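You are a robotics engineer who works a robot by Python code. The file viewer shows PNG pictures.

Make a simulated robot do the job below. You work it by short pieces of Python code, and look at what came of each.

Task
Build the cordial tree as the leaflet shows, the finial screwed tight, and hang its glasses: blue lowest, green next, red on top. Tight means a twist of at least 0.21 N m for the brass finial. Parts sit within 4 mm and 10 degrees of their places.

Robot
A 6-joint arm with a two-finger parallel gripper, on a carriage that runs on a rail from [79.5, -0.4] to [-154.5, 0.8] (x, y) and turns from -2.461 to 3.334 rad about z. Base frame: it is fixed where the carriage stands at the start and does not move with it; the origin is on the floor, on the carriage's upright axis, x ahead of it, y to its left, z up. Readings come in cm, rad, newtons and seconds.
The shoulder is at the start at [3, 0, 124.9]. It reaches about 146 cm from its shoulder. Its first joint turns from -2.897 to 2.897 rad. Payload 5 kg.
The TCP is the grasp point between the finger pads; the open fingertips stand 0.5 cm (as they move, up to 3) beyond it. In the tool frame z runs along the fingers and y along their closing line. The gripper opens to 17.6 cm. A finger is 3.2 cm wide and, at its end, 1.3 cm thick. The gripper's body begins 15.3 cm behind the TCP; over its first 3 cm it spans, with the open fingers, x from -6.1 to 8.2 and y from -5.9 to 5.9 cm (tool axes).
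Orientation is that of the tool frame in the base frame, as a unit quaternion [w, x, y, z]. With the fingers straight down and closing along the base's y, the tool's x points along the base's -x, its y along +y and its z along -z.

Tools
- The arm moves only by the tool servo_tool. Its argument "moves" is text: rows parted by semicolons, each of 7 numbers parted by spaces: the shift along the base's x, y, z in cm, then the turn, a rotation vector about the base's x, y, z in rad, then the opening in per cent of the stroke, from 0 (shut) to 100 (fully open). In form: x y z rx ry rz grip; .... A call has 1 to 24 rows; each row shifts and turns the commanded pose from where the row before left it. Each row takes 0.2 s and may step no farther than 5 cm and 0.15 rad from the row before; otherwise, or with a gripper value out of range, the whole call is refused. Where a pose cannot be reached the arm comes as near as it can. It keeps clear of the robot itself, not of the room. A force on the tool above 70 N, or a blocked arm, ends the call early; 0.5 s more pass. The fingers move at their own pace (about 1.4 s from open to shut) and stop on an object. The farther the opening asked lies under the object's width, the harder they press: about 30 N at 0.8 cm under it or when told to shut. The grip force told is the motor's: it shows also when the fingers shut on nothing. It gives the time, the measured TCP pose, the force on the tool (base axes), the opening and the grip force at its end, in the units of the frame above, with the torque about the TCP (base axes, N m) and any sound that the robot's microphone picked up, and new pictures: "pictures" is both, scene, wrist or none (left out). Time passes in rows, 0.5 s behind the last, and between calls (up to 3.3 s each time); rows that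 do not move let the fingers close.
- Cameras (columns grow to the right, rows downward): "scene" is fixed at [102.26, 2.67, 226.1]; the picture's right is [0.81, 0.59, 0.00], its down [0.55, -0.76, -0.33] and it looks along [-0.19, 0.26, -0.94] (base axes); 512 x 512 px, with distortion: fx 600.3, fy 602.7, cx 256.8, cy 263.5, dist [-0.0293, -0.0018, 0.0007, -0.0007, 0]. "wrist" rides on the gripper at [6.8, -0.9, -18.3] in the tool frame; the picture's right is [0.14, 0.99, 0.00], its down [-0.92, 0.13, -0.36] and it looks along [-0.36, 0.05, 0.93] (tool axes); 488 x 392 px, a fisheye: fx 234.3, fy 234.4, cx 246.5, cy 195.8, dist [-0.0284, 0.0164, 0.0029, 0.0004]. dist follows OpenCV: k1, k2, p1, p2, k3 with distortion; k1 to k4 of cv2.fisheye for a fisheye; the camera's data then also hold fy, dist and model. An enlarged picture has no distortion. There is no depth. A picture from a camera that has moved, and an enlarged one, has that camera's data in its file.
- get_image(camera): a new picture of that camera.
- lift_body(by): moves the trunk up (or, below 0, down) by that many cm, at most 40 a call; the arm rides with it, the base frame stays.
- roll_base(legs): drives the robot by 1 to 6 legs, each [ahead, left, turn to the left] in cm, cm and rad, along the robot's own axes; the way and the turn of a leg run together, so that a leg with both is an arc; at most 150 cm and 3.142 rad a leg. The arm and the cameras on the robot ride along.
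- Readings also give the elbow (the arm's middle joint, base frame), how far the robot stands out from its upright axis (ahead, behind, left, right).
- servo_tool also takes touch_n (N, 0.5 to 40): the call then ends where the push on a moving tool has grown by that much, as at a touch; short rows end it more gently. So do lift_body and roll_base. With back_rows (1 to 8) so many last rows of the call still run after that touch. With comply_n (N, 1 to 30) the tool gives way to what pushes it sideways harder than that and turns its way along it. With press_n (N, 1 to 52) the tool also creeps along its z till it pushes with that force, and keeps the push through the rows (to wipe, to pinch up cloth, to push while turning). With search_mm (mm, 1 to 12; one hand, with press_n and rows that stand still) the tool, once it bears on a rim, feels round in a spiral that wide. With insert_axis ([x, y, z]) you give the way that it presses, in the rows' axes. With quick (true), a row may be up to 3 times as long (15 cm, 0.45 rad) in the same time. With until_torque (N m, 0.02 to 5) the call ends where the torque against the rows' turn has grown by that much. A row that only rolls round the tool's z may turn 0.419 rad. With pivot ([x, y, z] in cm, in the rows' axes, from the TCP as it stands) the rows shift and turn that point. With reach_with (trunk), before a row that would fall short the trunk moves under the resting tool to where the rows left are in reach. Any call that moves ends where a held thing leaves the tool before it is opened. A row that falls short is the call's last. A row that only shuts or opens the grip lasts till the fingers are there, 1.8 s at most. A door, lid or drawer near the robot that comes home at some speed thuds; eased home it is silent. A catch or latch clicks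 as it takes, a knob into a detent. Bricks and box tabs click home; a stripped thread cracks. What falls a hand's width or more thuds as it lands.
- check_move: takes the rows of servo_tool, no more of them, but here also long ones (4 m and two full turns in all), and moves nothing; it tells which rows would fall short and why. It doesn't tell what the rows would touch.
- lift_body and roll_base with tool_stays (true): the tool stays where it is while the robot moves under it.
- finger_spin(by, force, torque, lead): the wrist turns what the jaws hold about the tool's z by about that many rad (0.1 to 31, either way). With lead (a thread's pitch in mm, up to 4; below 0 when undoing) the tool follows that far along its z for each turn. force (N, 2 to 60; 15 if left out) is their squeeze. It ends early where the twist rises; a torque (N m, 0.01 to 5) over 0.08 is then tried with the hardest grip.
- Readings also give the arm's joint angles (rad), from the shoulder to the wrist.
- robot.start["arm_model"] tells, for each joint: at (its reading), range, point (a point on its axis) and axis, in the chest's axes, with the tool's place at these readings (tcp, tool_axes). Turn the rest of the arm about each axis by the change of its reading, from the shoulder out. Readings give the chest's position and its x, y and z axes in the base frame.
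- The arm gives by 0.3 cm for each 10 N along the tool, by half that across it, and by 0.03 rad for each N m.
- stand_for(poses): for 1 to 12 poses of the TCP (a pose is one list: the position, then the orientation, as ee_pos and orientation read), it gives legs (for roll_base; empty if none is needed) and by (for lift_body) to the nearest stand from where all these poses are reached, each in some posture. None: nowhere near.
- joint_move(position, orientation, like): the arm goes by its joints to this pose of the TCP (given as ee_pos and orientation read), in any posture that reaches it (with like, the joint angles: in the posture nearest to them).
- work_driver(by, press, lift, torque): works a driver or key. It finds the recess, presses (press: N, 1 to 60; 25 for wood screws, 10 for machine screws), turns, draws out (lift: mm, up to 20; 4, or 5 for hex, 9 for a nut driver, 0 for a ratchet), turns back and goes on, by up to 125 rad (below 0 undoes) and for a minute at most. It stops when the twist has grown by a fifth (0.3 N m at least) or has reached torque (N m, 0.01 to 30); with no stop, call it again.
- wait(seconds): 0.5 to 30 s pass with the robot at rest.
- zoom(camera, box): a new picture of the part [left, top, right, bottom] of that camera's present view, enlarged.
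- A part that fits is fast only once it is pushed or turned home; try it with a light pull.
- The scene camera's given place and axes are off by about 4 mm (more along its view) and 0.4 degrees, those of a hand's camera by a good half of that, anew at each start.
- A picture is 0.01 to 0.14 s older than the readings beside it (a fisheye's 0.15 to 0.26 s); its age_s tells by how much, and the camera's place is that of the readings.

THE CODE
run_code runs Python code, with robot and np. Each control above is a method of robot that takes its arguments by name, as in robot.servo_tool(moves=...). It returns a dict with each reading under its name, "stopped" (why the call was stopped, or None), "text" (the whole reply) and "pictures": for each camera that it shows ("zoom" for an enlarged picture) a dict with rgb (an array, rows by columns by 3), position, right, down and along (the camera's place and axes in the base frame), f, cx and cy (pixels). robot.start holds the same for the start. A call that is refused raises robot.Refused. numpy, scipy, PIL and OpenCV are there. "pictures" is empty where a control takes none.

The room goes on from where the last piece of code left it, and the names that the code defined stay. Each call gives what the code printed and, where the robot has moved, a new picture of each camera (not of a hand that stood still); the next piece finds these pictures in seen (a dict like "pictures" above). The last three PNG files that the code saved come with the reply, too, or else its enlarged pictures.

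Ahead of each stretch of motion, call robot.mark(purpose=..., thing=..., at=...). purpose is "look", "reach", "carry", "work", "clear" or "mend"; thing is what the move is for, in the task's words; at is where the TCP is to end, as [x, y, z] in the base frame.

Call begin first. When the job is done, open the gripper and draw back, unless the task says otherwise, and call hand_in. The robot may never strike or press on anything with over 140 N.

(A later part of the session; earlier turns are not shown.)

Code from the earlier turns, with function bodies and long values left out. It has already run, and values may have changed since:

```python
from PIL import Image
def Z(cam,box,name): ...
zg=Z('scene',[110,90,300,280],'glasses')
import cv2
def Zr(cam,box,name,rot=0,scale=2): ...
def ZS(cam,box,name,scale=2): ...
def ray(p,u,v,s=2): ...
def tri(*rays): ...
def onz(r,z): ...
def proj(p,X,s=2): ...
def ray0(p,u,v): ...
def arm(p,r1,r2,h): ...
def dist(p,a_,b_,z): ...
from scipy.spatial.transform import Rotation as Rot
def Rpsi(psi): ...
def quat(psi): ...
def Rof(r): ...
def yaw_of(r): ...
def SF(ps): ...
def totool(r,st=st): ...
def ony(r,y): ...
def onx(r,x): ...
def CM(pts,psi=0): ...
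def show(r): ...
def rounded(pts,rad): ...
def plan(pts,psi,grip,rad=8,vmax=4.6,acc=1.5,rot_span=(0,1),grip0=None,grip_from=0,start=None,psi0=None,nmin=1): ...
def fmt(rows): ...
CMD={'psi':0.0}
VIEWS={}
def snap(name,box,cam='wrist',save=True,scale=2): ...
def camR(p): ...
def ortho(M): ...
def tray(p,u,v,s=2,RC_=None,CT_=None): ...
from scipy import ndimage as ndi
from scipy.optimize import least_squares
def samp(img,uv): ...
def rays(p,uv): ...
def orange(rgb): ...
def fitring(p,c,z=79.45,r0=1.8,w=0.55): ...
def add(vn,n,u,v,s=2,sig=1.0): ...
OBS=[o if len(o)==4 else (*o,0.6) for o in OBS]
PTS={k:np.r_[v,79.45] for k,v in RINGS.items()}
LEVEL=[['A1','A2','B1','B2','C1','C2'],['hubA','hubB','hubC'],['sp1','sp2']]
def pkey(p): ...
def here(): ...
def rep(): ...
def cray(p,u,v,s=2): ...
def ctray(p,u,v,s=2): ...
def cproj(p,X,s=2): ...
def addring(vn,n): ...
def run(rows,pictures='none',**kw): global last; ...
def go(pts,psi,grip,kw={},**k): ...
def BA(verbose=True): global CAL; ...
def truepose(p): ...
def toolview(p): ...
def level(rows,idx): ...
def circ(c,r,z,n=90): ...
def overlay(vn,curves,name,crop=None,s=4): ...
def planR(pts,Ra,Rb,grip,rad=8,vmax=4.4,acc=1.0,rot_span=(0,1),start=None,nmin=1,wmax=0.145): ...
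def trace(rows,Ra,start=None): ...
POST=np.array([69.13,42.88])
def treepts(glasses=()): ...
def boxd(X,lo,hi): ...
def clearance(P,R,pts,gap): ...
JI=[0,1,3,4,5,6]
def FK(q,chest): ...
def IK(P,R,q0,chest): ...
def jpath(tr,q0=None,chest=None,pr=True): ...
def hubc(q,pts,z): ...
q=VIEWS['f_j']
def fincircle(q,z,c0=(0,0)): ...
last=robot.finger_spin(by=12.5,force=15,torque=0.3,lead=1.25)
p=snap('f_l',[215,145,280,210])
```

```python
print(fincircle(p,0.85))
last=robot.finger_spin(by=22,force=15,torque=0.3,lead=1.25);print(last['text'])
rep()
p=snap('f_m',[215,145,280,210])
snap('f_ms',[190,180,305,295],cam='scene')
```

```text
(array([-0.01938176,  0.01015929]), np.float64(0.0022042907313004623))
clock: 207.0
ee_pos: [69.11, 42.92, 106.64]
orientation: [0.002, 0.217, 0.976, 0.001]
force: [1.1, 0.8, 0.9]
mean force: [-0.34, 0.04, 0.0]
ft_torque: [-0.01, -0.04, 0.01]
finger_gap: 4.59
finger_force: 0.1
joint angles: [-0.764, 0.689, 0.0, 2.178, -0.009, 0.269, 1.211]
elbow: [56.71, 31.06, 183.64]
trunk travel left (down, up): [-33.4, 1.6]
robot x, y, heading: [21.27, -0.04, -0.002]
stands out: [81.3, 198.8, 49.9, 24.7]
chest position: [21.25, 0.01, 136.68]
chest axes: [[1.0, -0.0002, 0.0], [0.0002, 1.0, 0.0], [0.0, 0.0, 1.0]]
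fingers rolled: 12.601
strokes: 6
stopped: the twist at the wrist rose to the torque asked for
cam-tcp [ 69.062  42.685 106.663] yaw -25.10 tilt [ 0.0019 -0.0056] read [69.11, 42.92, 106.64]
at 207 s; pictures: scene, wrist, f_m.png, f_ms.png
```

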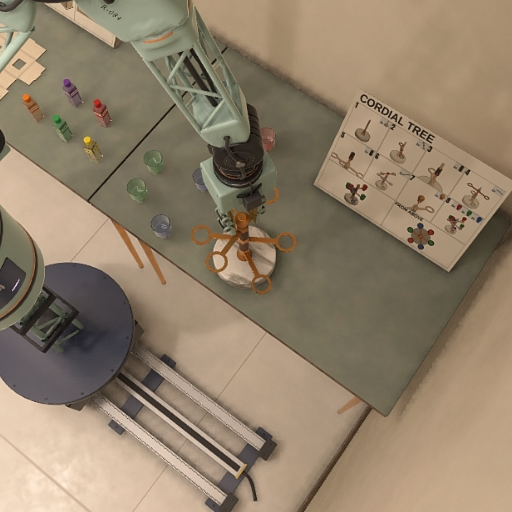

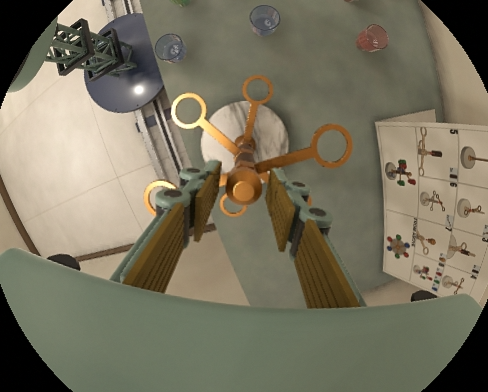

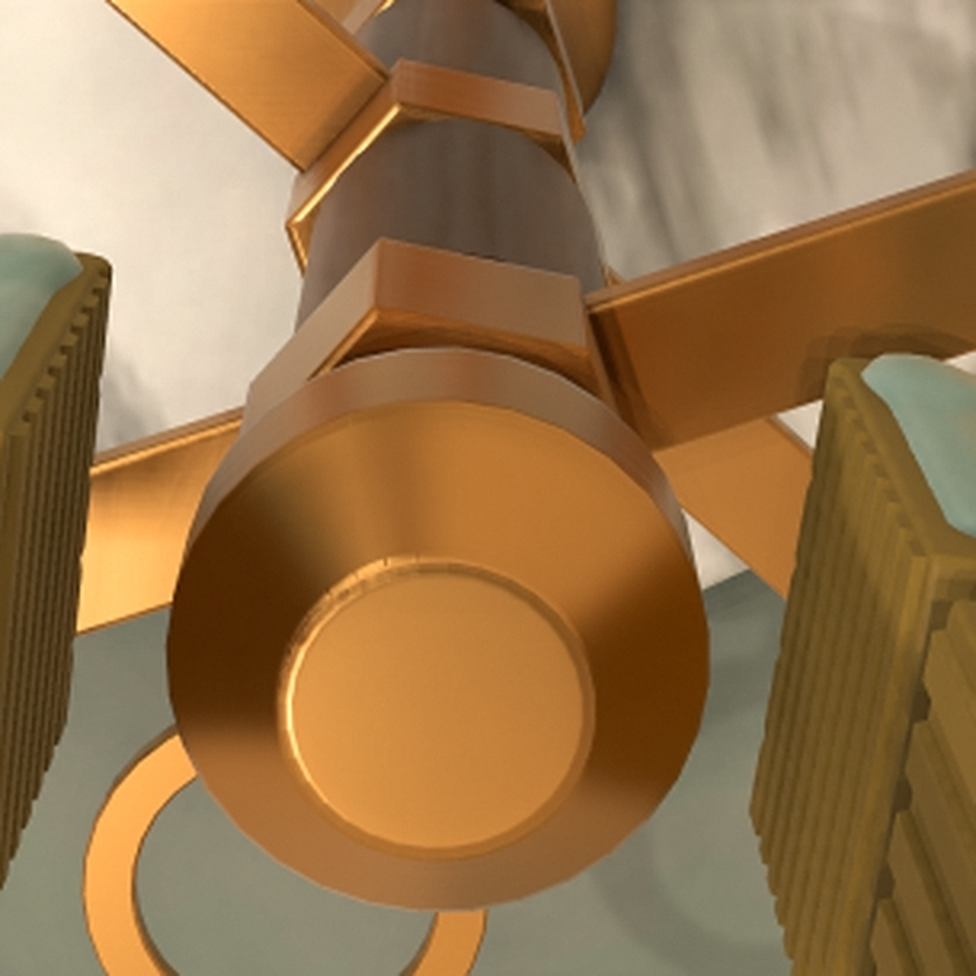

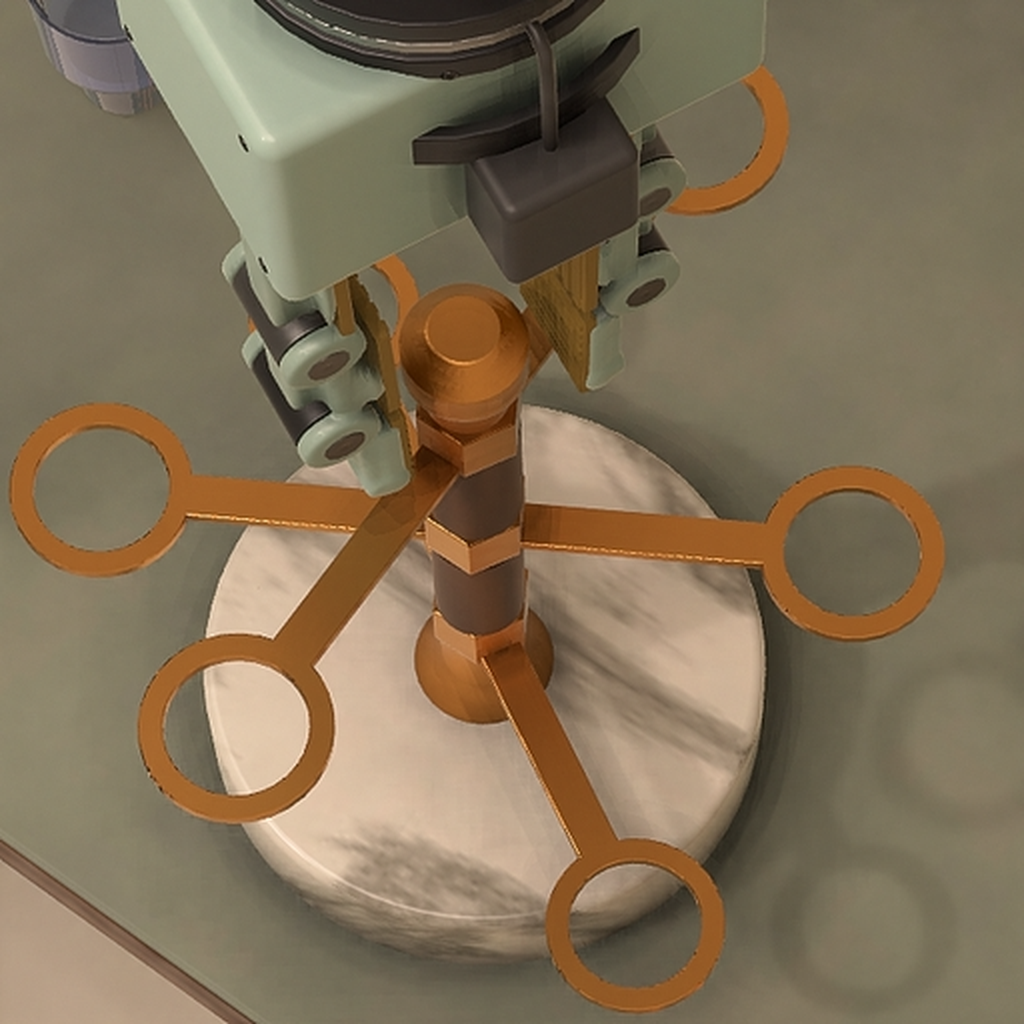

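```python
snap('g_top',[300,115,362,177],save=False);snap('g_low',[233,63,283,113],save=False);snap('g_mid',[162,83,216,137],save=False)
snap('g_gl',[140,0,290,75],save=False);snap('g_red',[345,10,400,65],save=False)
RZ=dict(low=86.93,mid=93.93,top=100.93)
RTH=dict(lowE=-28.7,lowW=151.3,midE=31.3,midW=211.3,topN=91.3,topS=271.3)
def cview(p):
    R=ortho(camR(p));c=CAL['s'] if p['cam']=='scene' else CAL['w']
    o=p['position']+R@c[:3];R=R@Rot.from_rotvec(c[3:]).as_matrix()
    if p['cam']=='wrist' and pkey(p) in CAL['E']:
        e=CAL['E'][pkey(p)];o=o+e[:3];R=Rot.from_rotvec(e[3:]).as_matrix()@R
    t=dict(p);t['position']=o;t['right'],t['down'],t['along']=R.T;return t
for n,th in RTH.items(): PTS[n]=np.r_[POST+10*np.array([np.cos(np.radians(th)),np.sin(np.radians(th))]),RZ[n[:3]]]
for vn,n in [('g_top','topN'),('g_low','lowW'),('g_mid','midW'),('f_ms','midW'),('f_ms','midE'),('f_ms','topS'),('f_ms','lowE')]:
    f=fitring(cview(VIEWS[vn]),PTS[n],z=PTS[n][2],w=0.45)
    if f is None: print(vn,n,None);continue
    d=f[0][:2]-POST;print(vn,n,f[0].round(2),round(f[1],3),round(f[2],3),'r %.2f th %.1f'%(np.linalg.norm(d),np.degrees(np.arctan2(d[1],d[0]))))
    if f[2]<0.03: OBS.append((vn,n,proj(cview(VIEWS[vn]),f[0],1),0.6))
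GL=dict(blue1=(48.08,35.95),blue2=(48.4,52.6),green1=(36.5,40.2),green2=(34.7,49.2),red1=(44.3,72.8),red2=(55.3,72.2))
for n,uv in dict(blue2=(249,234),green1=(72,262),green2=(117,185),red1=(334,63),red2=(421,125),blue1=(138,360)).items():
    GL[n]=onz(cray(zg,*uv,1),86.6);print(n,GL[n].round(2))
def fitrim(p,c,z=86.6,r0=2.45,w=0.4):
    c=np.array(c[:2],float);I=p['rgb'].astype(float).mean(-1,keepdims=True);t=cview(p)
    for it in range(4):
        th=np.linspace(0,2*np.pi,90,endpoint=False);rr=np.linspace(r0-w,r0+w,61)
        X=np.stack([c[0]+np.outer(np.cos(th),rr),c[1]+np.outer(np.sin(th),rr),np.full((90,61),z)],-1)
        uv=proj(t,X,1)
        if uv.min()<0 or uv.max()>p['rgb'].shape[0]-1: return None
        s=samp(I,uv)[...,0];g=ndi.gaussian_filter1d(s,3,axis=1,order=2,mode='nearest');k=g[:,4:-4].argmax(1)+4
        e=np.stack([c[0]+np.cos(th)*rr[k],c[1]+np.sin(th)*rr[k]],1)
        o=least_squares(lambda x:np.linalg.norm(e-x[:2],axis=1)-x[2],[*c,r0],loss='cauchy',f_scale=0.03);c=o.x[:2]
    return np.r_[c,z],o.x[2],np.median(np.abs(o.fun))
for n in GL:
    if n!='blue1': PTS[n]=np.array(GL[n])
    for vn in ['zg','c3_g','c3_r','c5_g','c5_r','f_c_red','f_c_blue','f_d_red','f_d_blue','f_f_red','f_f_bg','s1_glass','g_gl','g_red','f_b1']:
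        f=fitrim(VIEWS[vn],GL[n])
        if f is not None:
            ok=f[2]<0.03 and 2.35<f[1]<2.55
            print(n,vn,f[0].round(2),round(f[1],3),round(f[2],3),ok)
            if ok and not(n=='blue1' and vn=='zg'): OBS.append((vn,n,proj(cview(VIEWS[vn]),f[0],1),0.8))
```

```text
g_top topN [ 68.89  52.67 100.93] 1.78 0.007 r 9.80 th 91.4
g_low lowW [60.37 47.5  86.93] 1.816 0.001 r 9.91 th 152.2
g_mid midW [60.5  37.54 93.93] 1.783 0.004 r 10.15 th -148.2
f_ms midW [60.53 37.71 93.93] 1.79 0.009 r 10.03 th -149.0
f_ms midE [77.73 48.   93.93] 1.781 0.009 r 10.01 th 30.8
f_ms topS [ 69.36  32.83 100.93] 1.79 0.011 r 10.05 th -88.7
f_ms lowE [77.92 38.03 86.93] 1.786 0.007 r 10.04 th -28.9
blue2 [48.51 52.53 86.6 ]
green1 [36.65 40.19 86.6 ]
green2 [34.86 49.15 86.6 ]
red1 [43.7  72.61 86.6 ]
red2 [54.88 72.   86.6 ]
blue1 [48.17 36.02 86.6 ]
blue1 zg [48.01 35.99 86.6 ] 2.394 0.01 True
blue1 c3_g [48.09 36.13 86.6 ] 2.37 0.013 True
blue1 c5_g [48.11 36.13 86.6 ] 2.378 0.013 True
blue1 f_f_bg [48.05 36.16 86.6 ] 2.382 0.014 True
blue1 g_gl [47.99 35.9  86.6 ] 2.392 0.013 True
blue2 zg [48.36 52.62 86.6 ] 2.394 0.015 True
blue2 c3_g [48.35 52.59 86.6 ] 2.378 0.009 True
blue2 c5_g [48.45 52.64 86.6 ] 2.38 0.015 True
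blue2 f_c_blue [48.28 52.54 86.6 ] 2.389 0.034 False
blue2 f_d_blue [48.37 52.55 86.6 ] 2.41 0.025 True
blue2 g_gl [48.38 52.45 86.6 ] 2.386 0.015 True
blue2 f_b1 [48.47 52.55 86.6 ] 2.386 0.023 True
green1 zg [36.52 40.21 86.6 ] 2.392 0.018 True
green1 c3_g [36.66 40.25 86.6 ] 2.373 0.016 True
green1 c5_g [36.68 40.32 86.6 ] 2.38 0.017 True
green1 f_f_bg [36.6  40.35 86.6 ] 2.382 0.025 True
green2 zg [34.72 49.13 86.6 ] 2.39 0.02 True
green2 c3_g [34.83 49.11 86.6 ] 2.377 0.019 True
green2 c5_g [34.88 49.2  86.6 ] 2.38 0.018 True
green2 f_f_bg [34.81 49.18 86.6 ] 2.343 0.08 False
red1 zg [43.52 72.81 86.6 ] 2.394 0.016 True
red1 c3_r [43.4  72.71 86.6 ] 2.388 0.02 True
red1 c5_r [43.59 72.81 86.6 ] 2.387 0.019 True
red1 f_f_red [43.5  72.88 86.6 ] 2.39 0.054 False
red2 zg [54.8  72.08 86.6 ] 2.395 0.02 True
red2 c3_r [54.64 72.05 86.6 ] 2.381 0.016 True
red2 c5_r [54.83 72.1  86.6 ] 2.385 0.014 True
red2 f_c_red [54.78 72.03 86.6 ] 2.411 0.025 True
red2 f_d_red [54.74 72.07 86.6 ] 2.366 0.018 True
red2 f_f_red [54.75 72.17 86.6 ] 2.387 0.011 True
red2 s1_glass [54.78 72.17 86.6 ] 2.391 0.026 True
red2 g_red [54.82 71.88 86.6 ] 2.388 0.009 True
at 207 s; pictures: 324_zoom.png, 325_zoom.png, 326_zoom.png
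```

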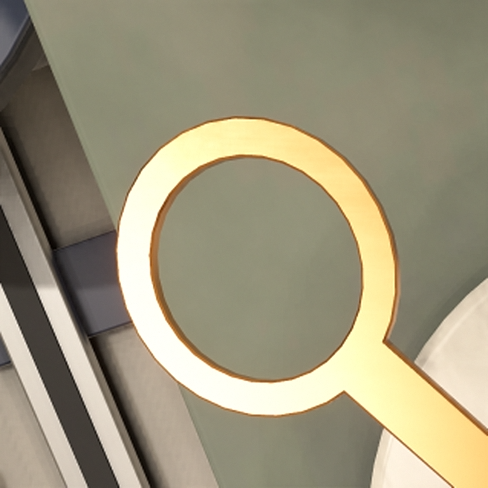

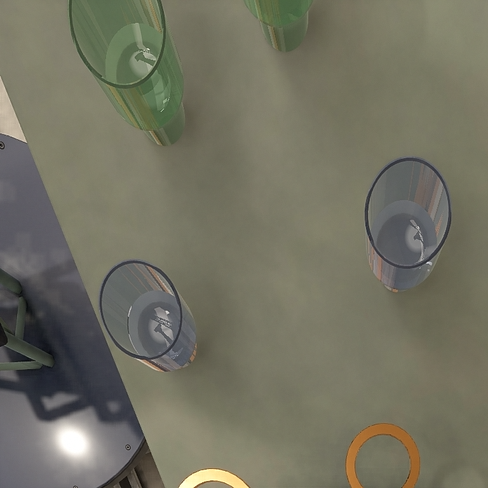

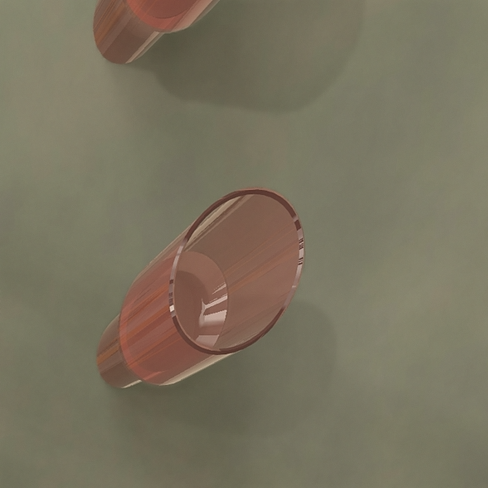

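```python
LEVEL+=[['blue1','blue2','green1','green2','red1','red2']]
keep={'topN','lowW','midE','topS','lowE'}
OBS_all=list(OBS)
OBS=[o for o in OBS if o[1] not in RTH]
BA(False)
for n in GL: print(n,PTS[n].round(2))
print(CAL['CT'],PTS['tip'],PTS['A1'])
g=PTS['red2'];T=g[2]
cv=lambda g:[circ(g,2.5,g[2]),circ(g,2.3,g[2]-4.0),circ(g,1.65,g[2]-4.0),circ(g,1.45,g[2]-7.0)]
overlay('f_f_red',cv(PTS['red2']),'ov1',crop=(500,400,1500,1700),s=6)
overlay('w1',cv(PTS['blue2']),'ov2',crop=(1200,0,1952,400),s=4)
overlay('f_c_blue',cv(PTS['blue2']),'ov3',s=2)
```

```text
blue1 [48.02 36.08 86.72]
blue2 [48.36 52.6  86.72]
green1 [36.56 40.28 86.72]
green2 [34.76 49.17 86.72]
red1 [43.48 72.8  86.72]
red2 [54.75 72.1  86.72]
[  6.86042231  -0.70349073 -18.43317993] [ 69.16532772  42.80849749 104.32921842] [82.49047174 36.63175225 80.09388533]
at 207 s; pictures: ov1.png, ov2.png, ov3.png
```

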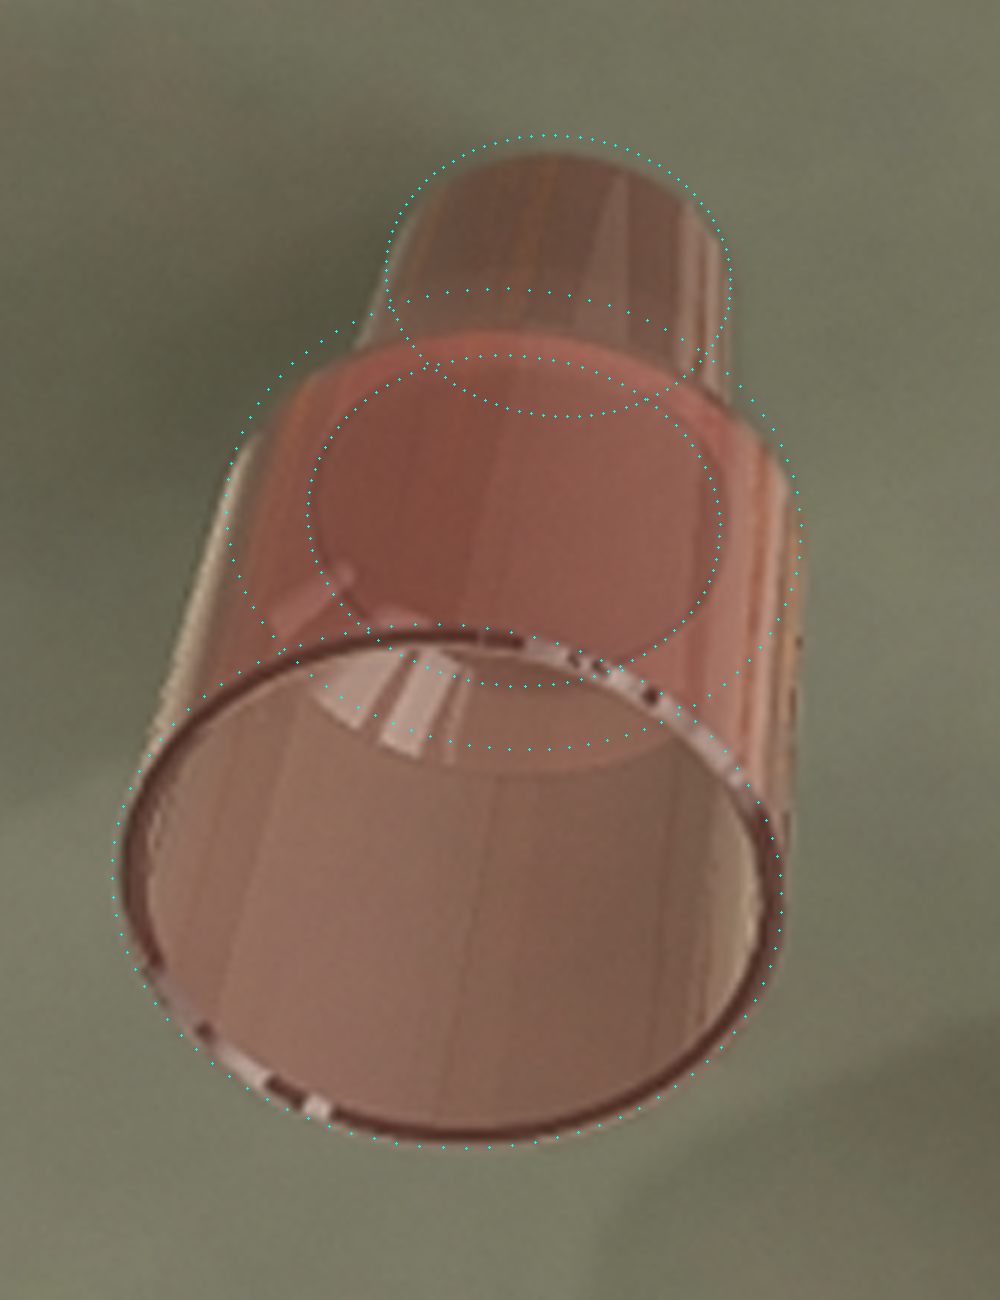

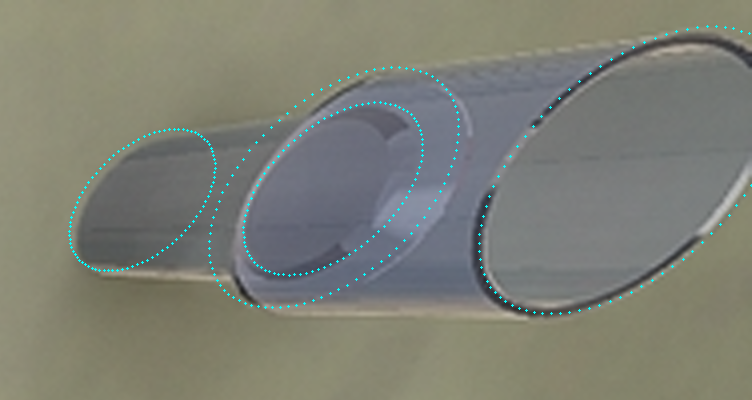

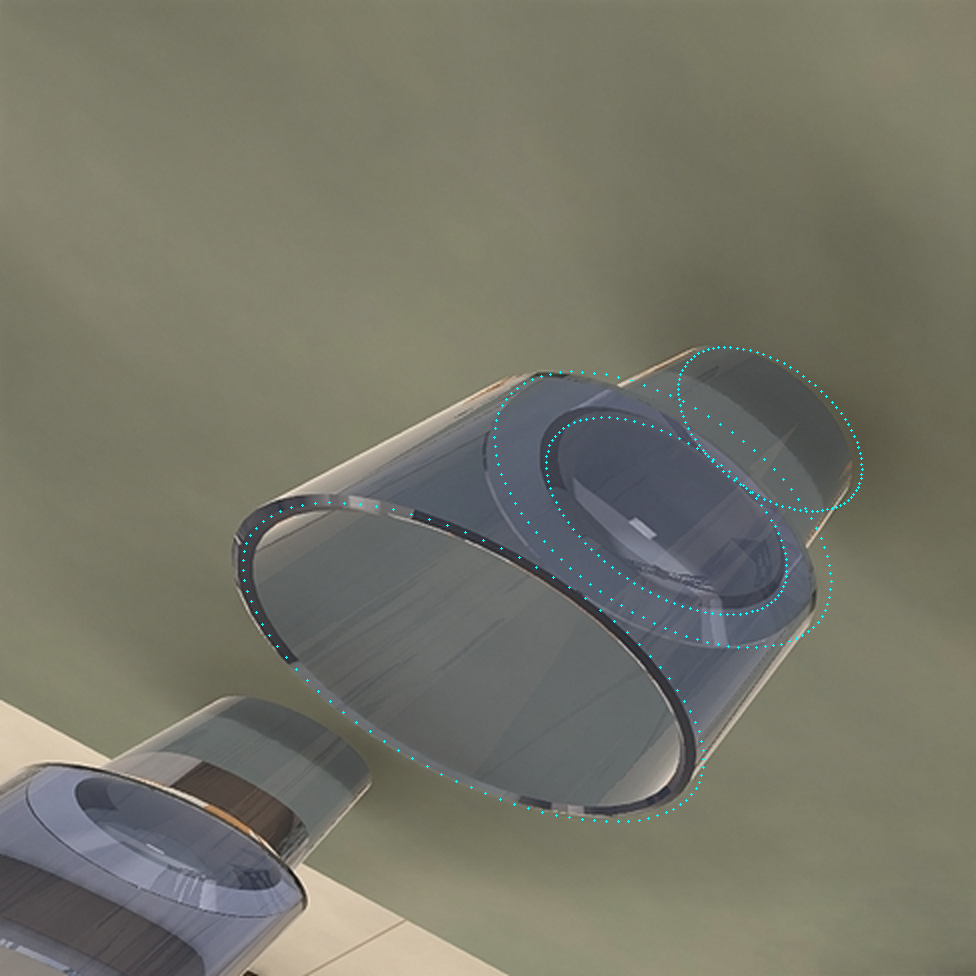

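```python
RING={n:np.r_[POST+10*np.array([np.cos(np.radians(th)),np.sin(np.radians(th))]),{'low':87.38,'mid':94.38,'top':101.38}[n[:3]]] for n,th in dict(lowE=-28.7,lowW=151.3,midE=31.0,midW=211.0,topN=91.2,topS=271.2).items()}
for xc in (-17,-21):
    q0=np.array(last['joint angles']);print(xc)
    for n,P in [('g1',(36.56,40.28,87.4)),('g2',(34.76,49.17,87.4)),('b1',(48,36,87.4)),('r2',(54.75,72.1,87.4)),('midE',(77.7,48.1,111)),('midE',(77.7,48.1,98.8)),('lowE',(77.9,38.1,91.8))]:
        print(' ',n,IK(np.array(P),Rpsi(-28.7),q0,(xc,0,136.67))[JI].round(2))
CMD['pos']=np.array([69.1,42.87,106.65]);CMD['psi']=-25.07
robot.mark(purpose='clear',thing='finial',at=[69.1,42.87,111.5])
rows=plan([(69.1,42.87,111.5)],-25.07,26,start=CMD['pos'],acc=0.8)
r=run(rows)
robot.mark(purpose='reach',thing='blue glass',at=[48.0,36.1,87.4])
last=robot.roll_base(legs=[[-40,0,0]],tool_stays=True);print(last['text']);rep()
```

```text
-17
  g1 [-0.67  1.01  2.07  0.    0.06  1.17]
  g2 [-0.79  1.02  1.97  0.    0.15  1.29]
  b1 [-0.53  1.03  1.91  0.    0.2   1.03]
  r2 [-0.81  1.28  1.09 -0.    0.78  1.31]
  midE [-0.48  1.1   0.96 -0.    1.08  0.98]
  midE [-0.48  1.21  0.97 -0.    0.96  0.98]
  lowE [-0.39  1.22  1.12 -0.    0.8   0.89]
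-21
  g1 [-0.64  1.02  2.    0.    0.12  1.14]
  g2 [-0.75  1.04  1.9   0.    0.2   1.25]
  b1 [-0.5   1.05  1.83  0.    0.26  1.  ]
  r2 [-0.78  1.32  0.97 -0.    0.85  1.28]
  midE [-0.47  1.18  0.77 -0.    1.19  0.97]
  midE [-0.47  1.29  0.78 -0.    1.07  0.97]
  lowE [-0.38  1.28  0.96 -0.    0.9   0.88]
t 208.5 pos [69.16, 42.73, 111.43] yaw -25.07 q [0.002, 0.217, 0.976, 0.001] F [-0.5, 0.4, -1.0] T [0.0, 0.01, -0.01] gap 4.59 gf 0.1 stop None
   joints allow a turn about the tool's z of [1.745, -4.189]
clock: 217.0
ee_pos: [69.05, 42.54, 111.44]
orientation: [0.002, 0.218, 0.976, 0.001]
force: [-0.1, 0.1, 0.0]
ft_torque: [-0.01, 0.01, 0.03]
finger_gap: 4.59
finger_force: 0.0
joint angles: [-0.468, 0.948, 0.0, 1.304, -0.002, 0.885, 0.904]
elbow: [33.84, 25.08, 170.93]
trunk travel left (down, up): [-33.4, 1.6]
robot x, y, heading: [-18.9, 0.33, 0.0]
stands out: [121.3, 158.8, 49.7, 24.7]
chest position: [-18.69, -0.01, 136.68]
chest axes: [[1.0, -0.0024, 0.0], [0.0024, 1.0, -0.0001], [0.0, 0.0001, 1.0]]
cam-tcp [ 69.149  42.604 111.585] yaw -25.23 tilt [ 0.0026 -0.0046] read [69.05, 42.54, 111.44]
at 217 s; pictures: scene, wrist
```

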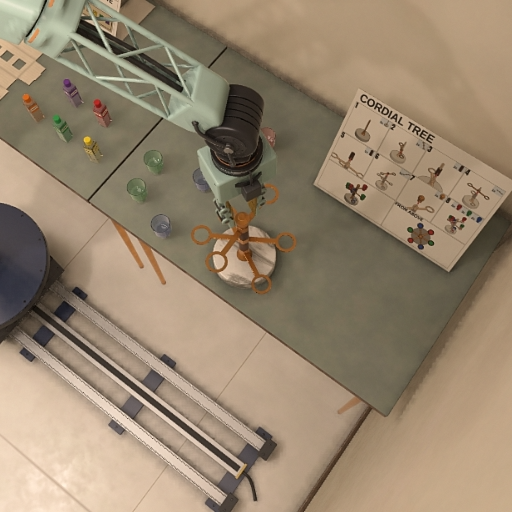

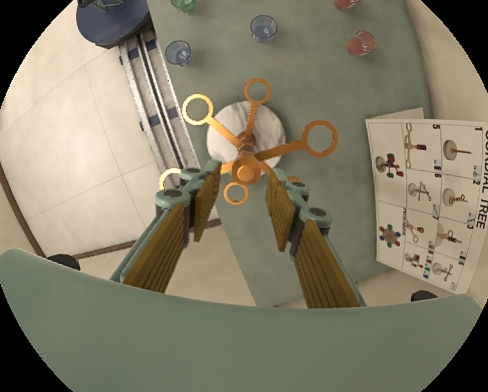

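```python
snap('k_top',[292,110,348,166],save=False);snap('k_low',[235,68,281,114],save=False);snap('k_mid',[173,84,223,134],save=False);snap('k_lowE',[215,172,257,214],save=False);snap('k_b1',[152,28,204,80],save=False)
for vn,n in [('k_top','topN'),('k_low','lowW'),('k_mid','midW'),('k_lowE','lowE')]:
    f=fitring(cview(VIEWS[vn]),RING[n],z=RING[n][2]-0.25,w=0.45);print(n,None if f is None else (f[0].round(2),(f[0]-RING[n])[:2].round(2),round(f[1],3),round(f[2],3)))
print(fitrim(VIEWS['k_b1'],PTS['blue1'],z=86.72),PTS['blue1'])
CMD['pos']=np.array([69.1,42.6,111.5]);CMD['psi']=-25.15
PSI=-28.7;ZP=87.4
g=PTS['blue1']
rows=plan([(g[0],g[1],108),(g[0],g[1],ZP)],PSI,39,rad=[13],start=CMD['pos'],vmax=4.2,acc=0.95)
rows[4][4]=0.003
tr=trace(rows,Rpsi(CMD['psi']));TP=np.vstack([treepts()+[0,0,0.16],circ(POST,1.6,106,20),circ(POST,1.6,104.8,20),circ(POST,0.9,106.85,20)])
print([min(clearance(a,b,TP,6.9)) for a,b in tr])
t=robot.check_move(moves=fmt(rows))['text'];print(t)
robot.mark(purpose='reach',thing='blue glass',at=[float(g[0]),float(g[1]),ZP])
if t.startswith('every'):
    r=run(rows);rep()
    p=snap('gb1',[190,125,300,235])
```

```text
topN (array([ 68.92,  52.82, 101.13]), array([-0.  , -0.06]), np.float64(1.78), np.float64(0.006))
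lowW (array([60.39, 47.69, 87.13]), array([0.03, 0.01]), np.float64(1.811), np.float64(0.003))
midW (array([60.55, 37.75, 94.13]), array([-0.  ,  0.02]), np.float64(1.785), np.float64(0.005))
lowE (array([77.88, 38.04, 87.13]), array([-0.02, -0.04]), np.float64(1.776), np.float64(0.006))
(array([48.02308137, 36.11254928, 86.72      ]), np.float64(2.391765072579004), np.float64(0.009028375763720398)) [48.02276621 36.07725087 86.71785612]
[2.8, 2.4, 1.6, 1.2, 2.7, 6.0, 8.9, 9.2, 7.5, 6.6, 6.3, 6.0, 5.9, 5.9, 5.9]
every row is in reach
t 220.3 pos [48.02, 36.07, 87.68] yaw -28.71 q [0.002, 0.248, 0.969, 0.0] F [0.1, 0.9, -0.3] T [0.01, 0.02, 0.02] gap 6.89 gf 0.0 stop None
   joints allow a turn about the tool's z of [1.92, -4.014]
cam-tcp [47.982 36.039 87.761] yaw -28.66 tilt [ 0.0001 -0.0018] read [48.02, 36.07, 87.68]
at 220 s; pictures: scene, wrist, gb1.png
```

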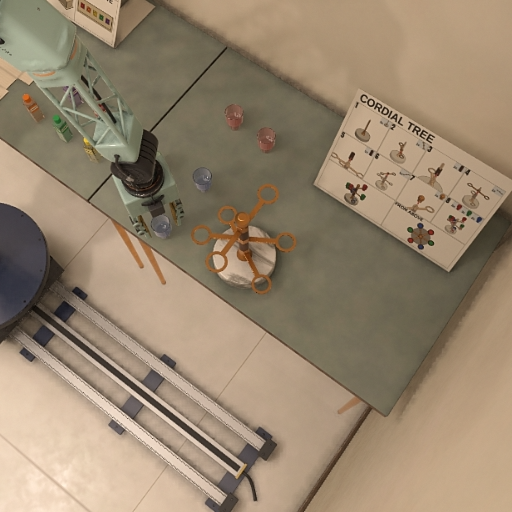

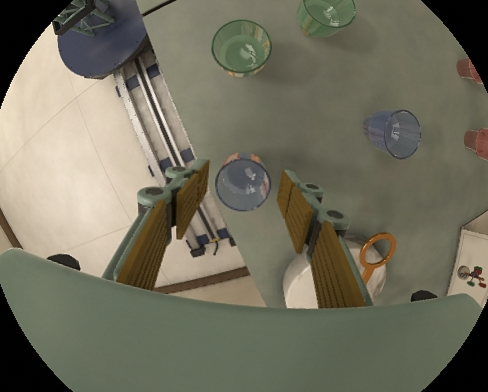

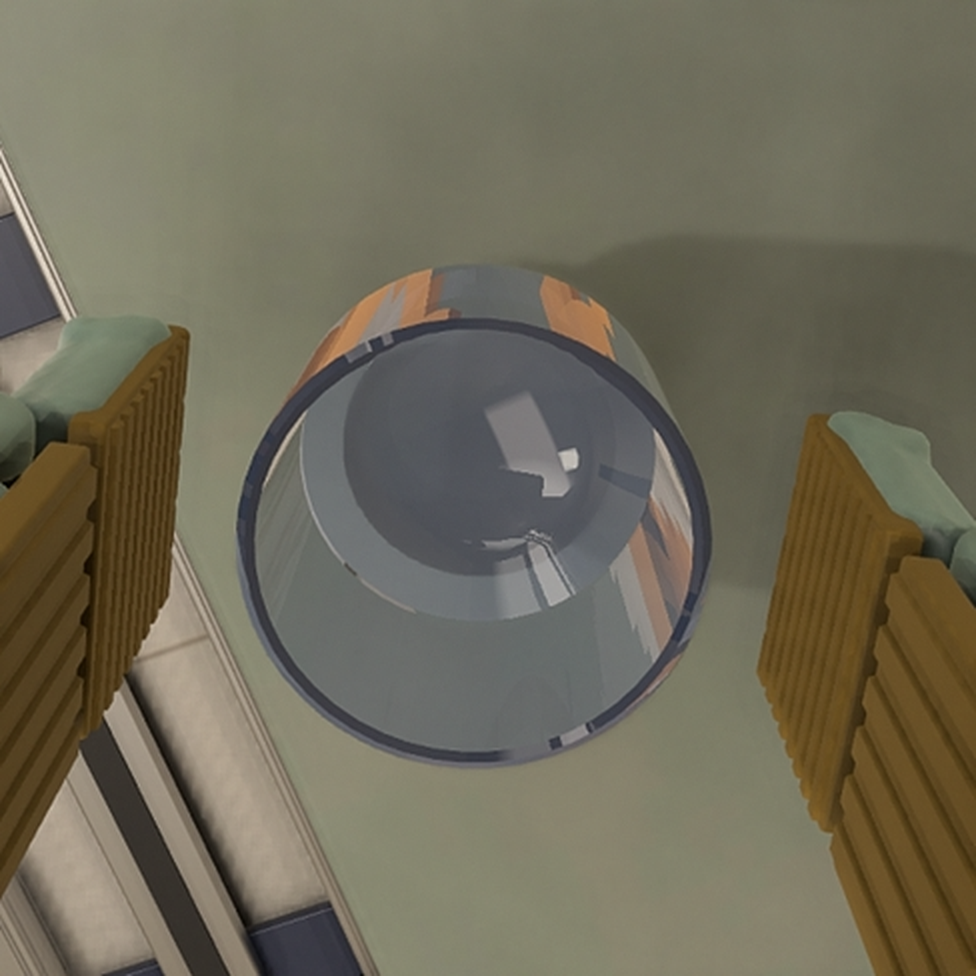

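```python
def rimtool(p,z0,c=(0,0)):
    t=toolview(p);I=p['rgb'].astype(float).mean(-1,keepdims=True);c=np.array(c,float);z=z0
    for it in range(5):
        th=np.linspace(0,2*np.pi,90,endpoint=False);rr=np.linspace(2.0,2.8,61)
        X=np.stack([c[0]+np.outer(np.cos(th),rr),c[1]+np.outer(np.sin(th),rr),np.full((90,61),z)],-1)
        s=samp(I,proj(t,X,1))[...,0];g=ndi.gaussian_filter1d(s,3,axis=1,order=2,mode='nearest');k=g[:,4:-4].argmax(1)+4
        e=np.stack([c[0]+np.cos(th)*rr[k],c[1]+np.sin(th)*rr[k]],1)
        o=least_squares(lambda x:np.linalg.norm(e-x[:2],axis=1)-x[2],[*c,2.39],loss='cauchy',f_scale=0.02);c=o.x[:2]
    return np.r_[c,z].round(3),round(o.x[2],3),round(np.median(np.abs(o.fun)),3)
f=rimtool(VIEWS['gb1'],1.0);print(f)
d=Rpsi(PSI)@np.r_[f[0][:2],0]
r=run([[d[0]*0.6,d[1]*0.6,-0.35,0,0,0,33],[0,0,0,0,0,0,25]])
rep()
p=snap('gb1b',[190,125,300,235]);print(rimtool(p,0.65))
```

```text
(array([ 0.136, -0.099,  1.   ]), np.float64(2.382), np.float64(0.023))
t 221.1 pos [47.84, 36.12, 87.33] yaw -28.60 q [0.002, 0.247, 0.969, 0.001] F [-0.5, 0.5, 3.2] T [0.0, 0.0, 0.0] gap 4.85 gf 14.3 stop None
   joints allow a turn about the tool's z of [1.92, -4.014]
cam-tcp [47.938 36.036 87.415] yaw -28.62 tilt [ 0.0024 -0.0048] read [47.84, 36.12, 87.33]
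(array([0.118, 0.009, 0.65 ]), np.float64(2.38), np.float64(0.019))
at 221 s; pictures: scene, wrist, gb1b.png
```

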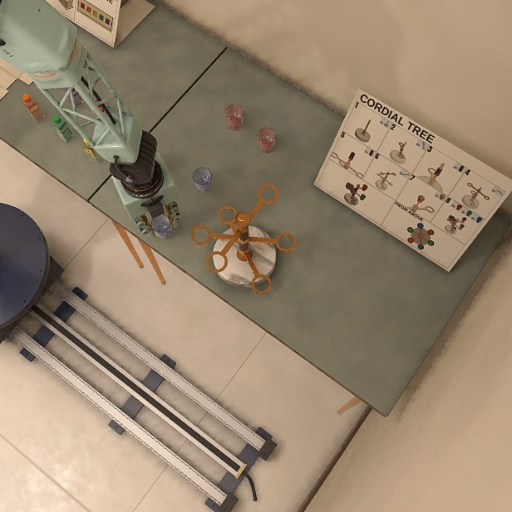

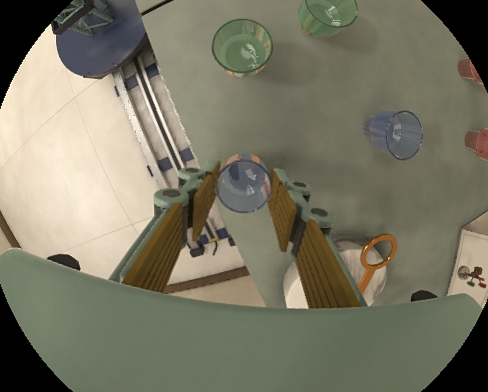

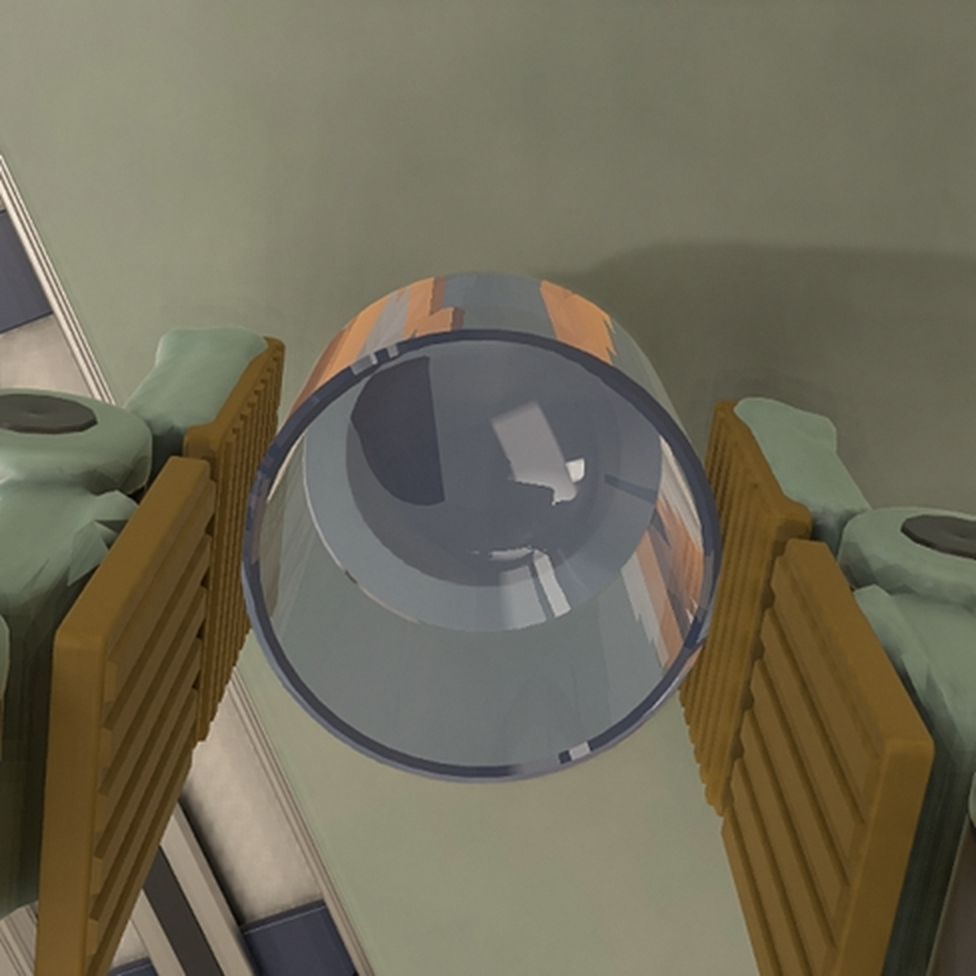

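```python
def glasspts(c,zrim): return np.vstack([circ(c,2.47,zrim,30),circ(c,2.38,zrim-1.8,30),circ(c,2.28,zrim-3.7,30),circ(c,1.5,zrim-5.5,20),circ(c,1.4,zrim-6.85,20),circ(c,0.7,zrim-6.85,8)])
TABLE={n:PTS[n].copy() for n in GL};HUNG={}
def obstacles(skip=None):
    return np.vstack([TP]+[glasspts(v,v[2]) for k,v in TABLE.items() if k!=skip]+[glasspts(v,v[2]) for k,v in HUNG.items() if k!=skip])
def gclear(P,R,pts):
    X=(pts-P)@R;r_=np.linalg.norm(X[:,:2],axis=1);z=X[:,2]
    d1=np.hypot(np.maximum(0,r_-2.5),np.maximum(0,np.maximum(0.6-z,z-4.4)));d2=np.hypot(np.maximum(0,r_-1.65),np.maximum(0,np.maximum(4.4-z,z-7.5)))
    return round(float(min(d1.min(),d2.min())),1)
def dense(tr):
    out=[]
    for (a,Ra),(b,Rb) in zip(tr[:-1],tr[1:]):
        for t in (0,0.33,0.67): out.append((a+(b-a)*t,Ra))
    return out+[tr[-1]]
def carry(name,ring,off,via,rad,doit=True):
    tg=np.r_[RING[ring][:2]-(Rpsi(PSI)@np.r_[off[:2],0])[:2],RING[ring][2]+off[2]+6.85+1.1]
    c0=CMD['pos']
    pts=[(c0[0],c0[1],via[0])]+list(via[1:-1])+[(tg[0],tg[1],via[-1]),tg]
    rows=plan(pts,PSI,25,rad=rad,start=c0,vmax=4.2,acc=0.9)
    ob=obstacles(name);tr=dense(trace(rows,Rpsi(PSI)))
    ch=[min(clearance(a,b,ob,4.9)) for a,b in tr];cg=[gclear(a,b,ob) for a,b in tr]
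    t=robot.check_move(moves=fmt(rows[:24]))['text']
    print(len(rows),'rows; hand',min(ch),'glass',cg[::2],t)
    if doit and t.startswith('every') and min(ch)>1.2 and min(cg[:-9])>1.5 and len(rows)<=24:
        robot.mark(purpose='carry',thing=name[:-1]+' glass',at=[float(tg[0]),float(tg[1]),float(tg[2]-4.2)])
        r=run(rows);rep();return tg
    print('NOT RUN')
CMD['pos']=np.array([47.89,36.08,87.37]);CMD['psi']=-28.65
off=np.array([0.118,0.01,0.65])
tg=carry('blue1','lowE',off,[112.5,112.5],[13,6])
p=snap('gb1c',[190,115,300,225])
snap('gb1s',[215,225,310,320],cam='scene')
```

```text
20 rows; hand 1.8 glass [7.1, 7.1, 7.1, 7.1, 7.1, 7.4, 7.8, 7.8, 8.0, 8.5, 8.5, 8.8, 9.4, 9.7, 9.0, 6.9, 4.9, 3.3, 2.3, 2.4, 3.3, 4.7, 5.4, 5.1, 5.1, 5.1, 4.7, 3.1, 2.2, 1.6, 1.3] every row is in reach
t 225.6 pos [78.14, 37.84, 95.74] yaw -28.49 q [0.0, 0.246, 0.969, 0.001] F [0.2, 1.0, -0.2] T [-0.01, 0.0, 0.02] gap 4.85 gf 14.2 stop None
   joints allow a turn about the tool's z of [2.094, -3.84]
cam-tcp [78.048 38.04  95.841] yaw -28.59 tilt [0.0029 0.0018] read [78.14, 37.84, 95.74]
at 226 s; pictures: scene, wrist, gb1c.png, gb1s.png
```

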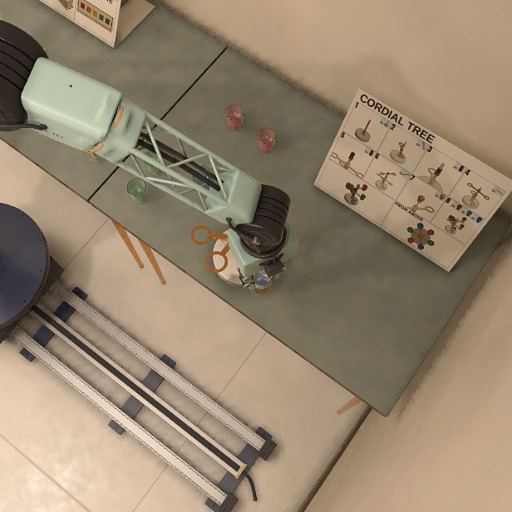

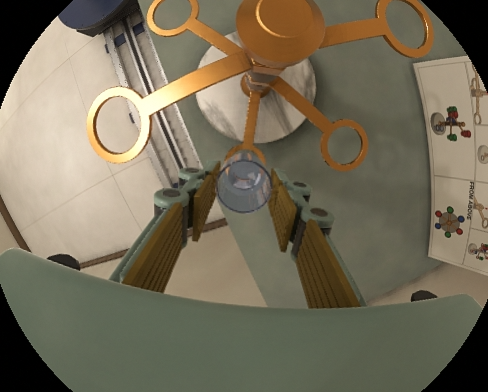

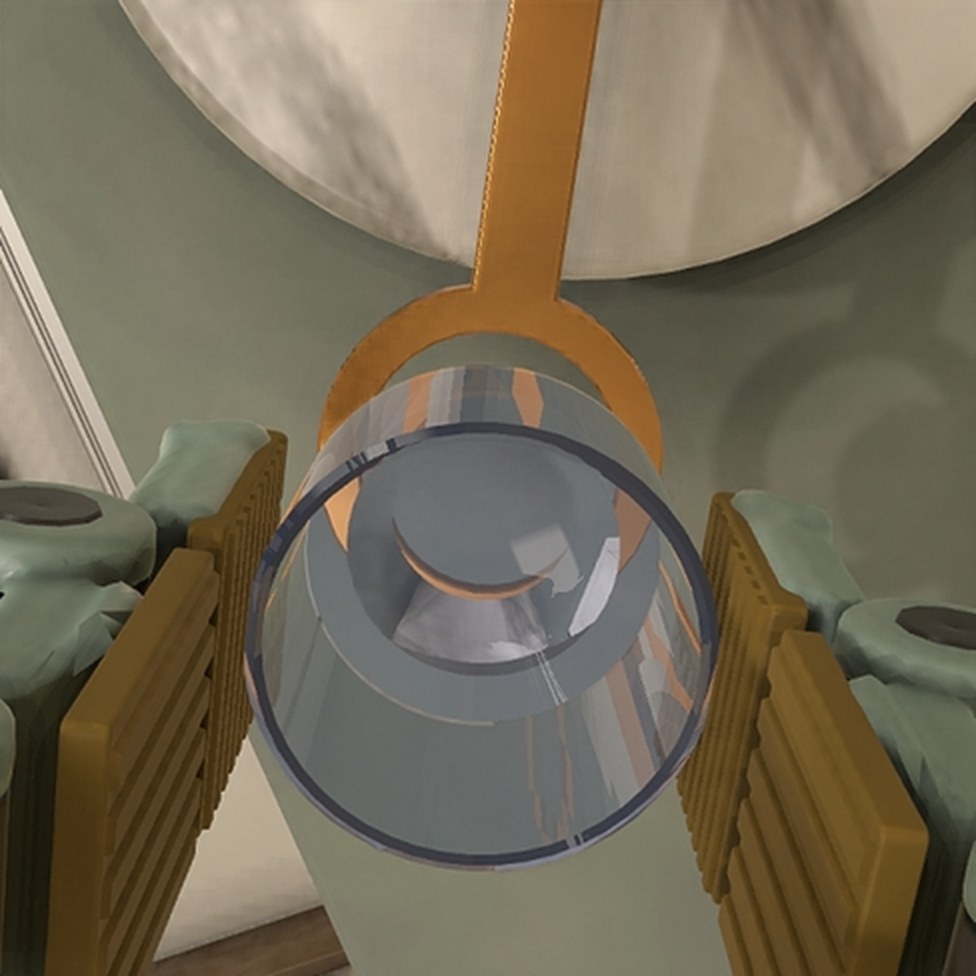

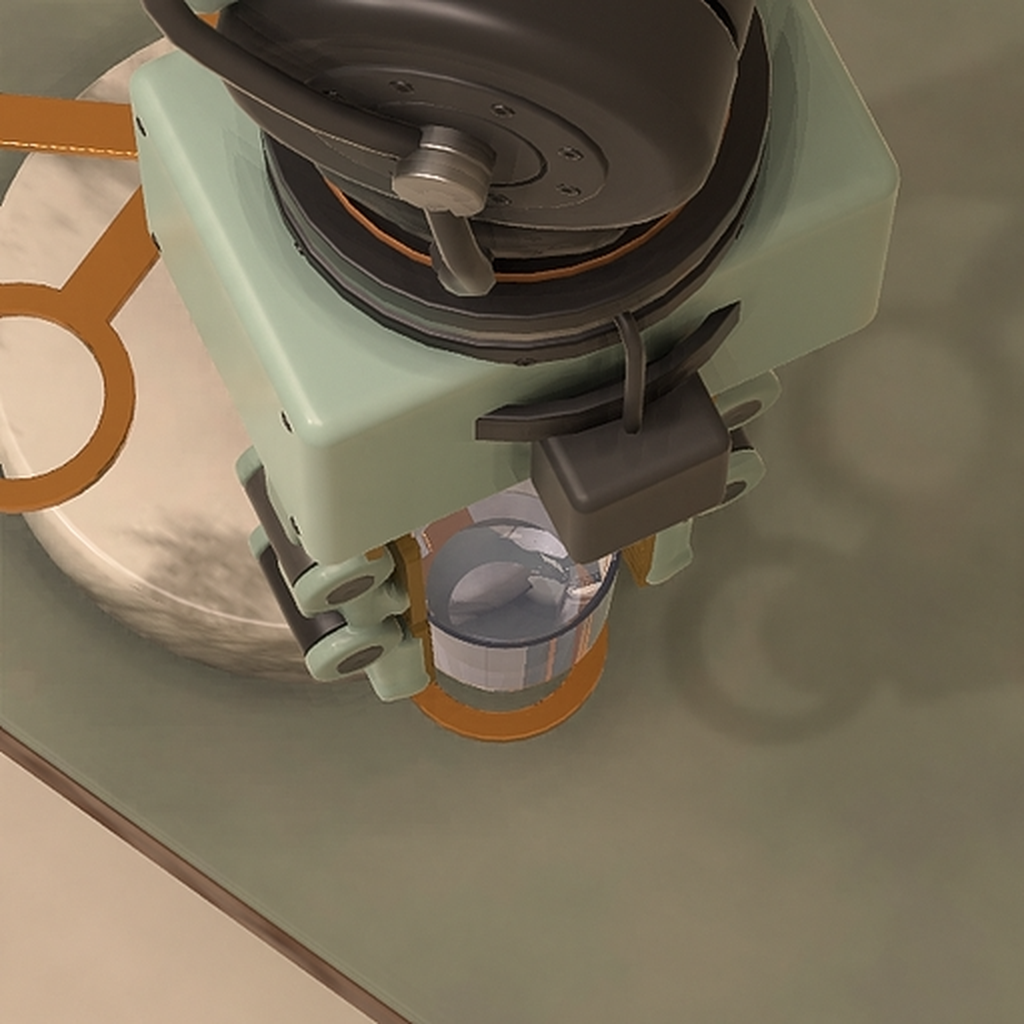

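```python
def ringtool(p,z,name=None):
    t=toolview(p);O=ndi.gaussian_filter(orange(p['rgb']),0.8)[...,None];th=np.radians(np.arange(-80,81,3));best=None
    def score(c):
        s=0
        for r_,sg,tt in ((1.8,1,th[np.abs(th)<0.8]),(2.41,-1,th)):
            f=lambda rr:samp(O,proj(t,np.stack([c[0]+rr*np.cos(tt),c[1]+rr*np.sin(tt),np.full(len(tt),z+(0.12 if sg<0 else 0))],1),1))[:,0]
            s+=np.clip(sg*(f(r_+0.05)-f(r_-0.05)),-0.1,0.5).sum()
        return s
    c=np.zeros(2)
    for st_,n in ((0.06,10),(0.015,5)):
        C=[c+st_*np.array([i,j]) for i in range(-n,n+1) for j in range(-n,n+1)];c=C[int(np.argmax([score(x) for x in C]))]
    if name:
        im=cv2.resize(p['rgb'],None,fx=2,fy=2,interpolation=cv2.INTER_CUBIC).copy()
        for C in (circ(c,1.8,z),circ(c,2.41,z)):
            for u_,v_ in proj(t,C,2): cv2.circle(im,(int(round(u_)),int(round(v_))),1,(0,255,255),-1)
        Image.fromarray(im).save(name+'.png')
    return c.round(3),round(score(c),1)
p=VIEWS['gb1c'];g=rimtool(p,0.65);rc=ringtool(p,95.8-87.38,'ov1');print(g,rc)
d=Rpsi(PSI)@np.r_[rc[0]-g[0][:2],0];print(d)
```

```text
(array([0.114, 0.012, 0.65 ]), np.float64(2.379), np.float64(0.013)) (array([0.24, 0.  ]), np.float64(25.8))
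[-0.1162831   0.04998241  0.        ]
at 226 s; pictures: ov1.png
```

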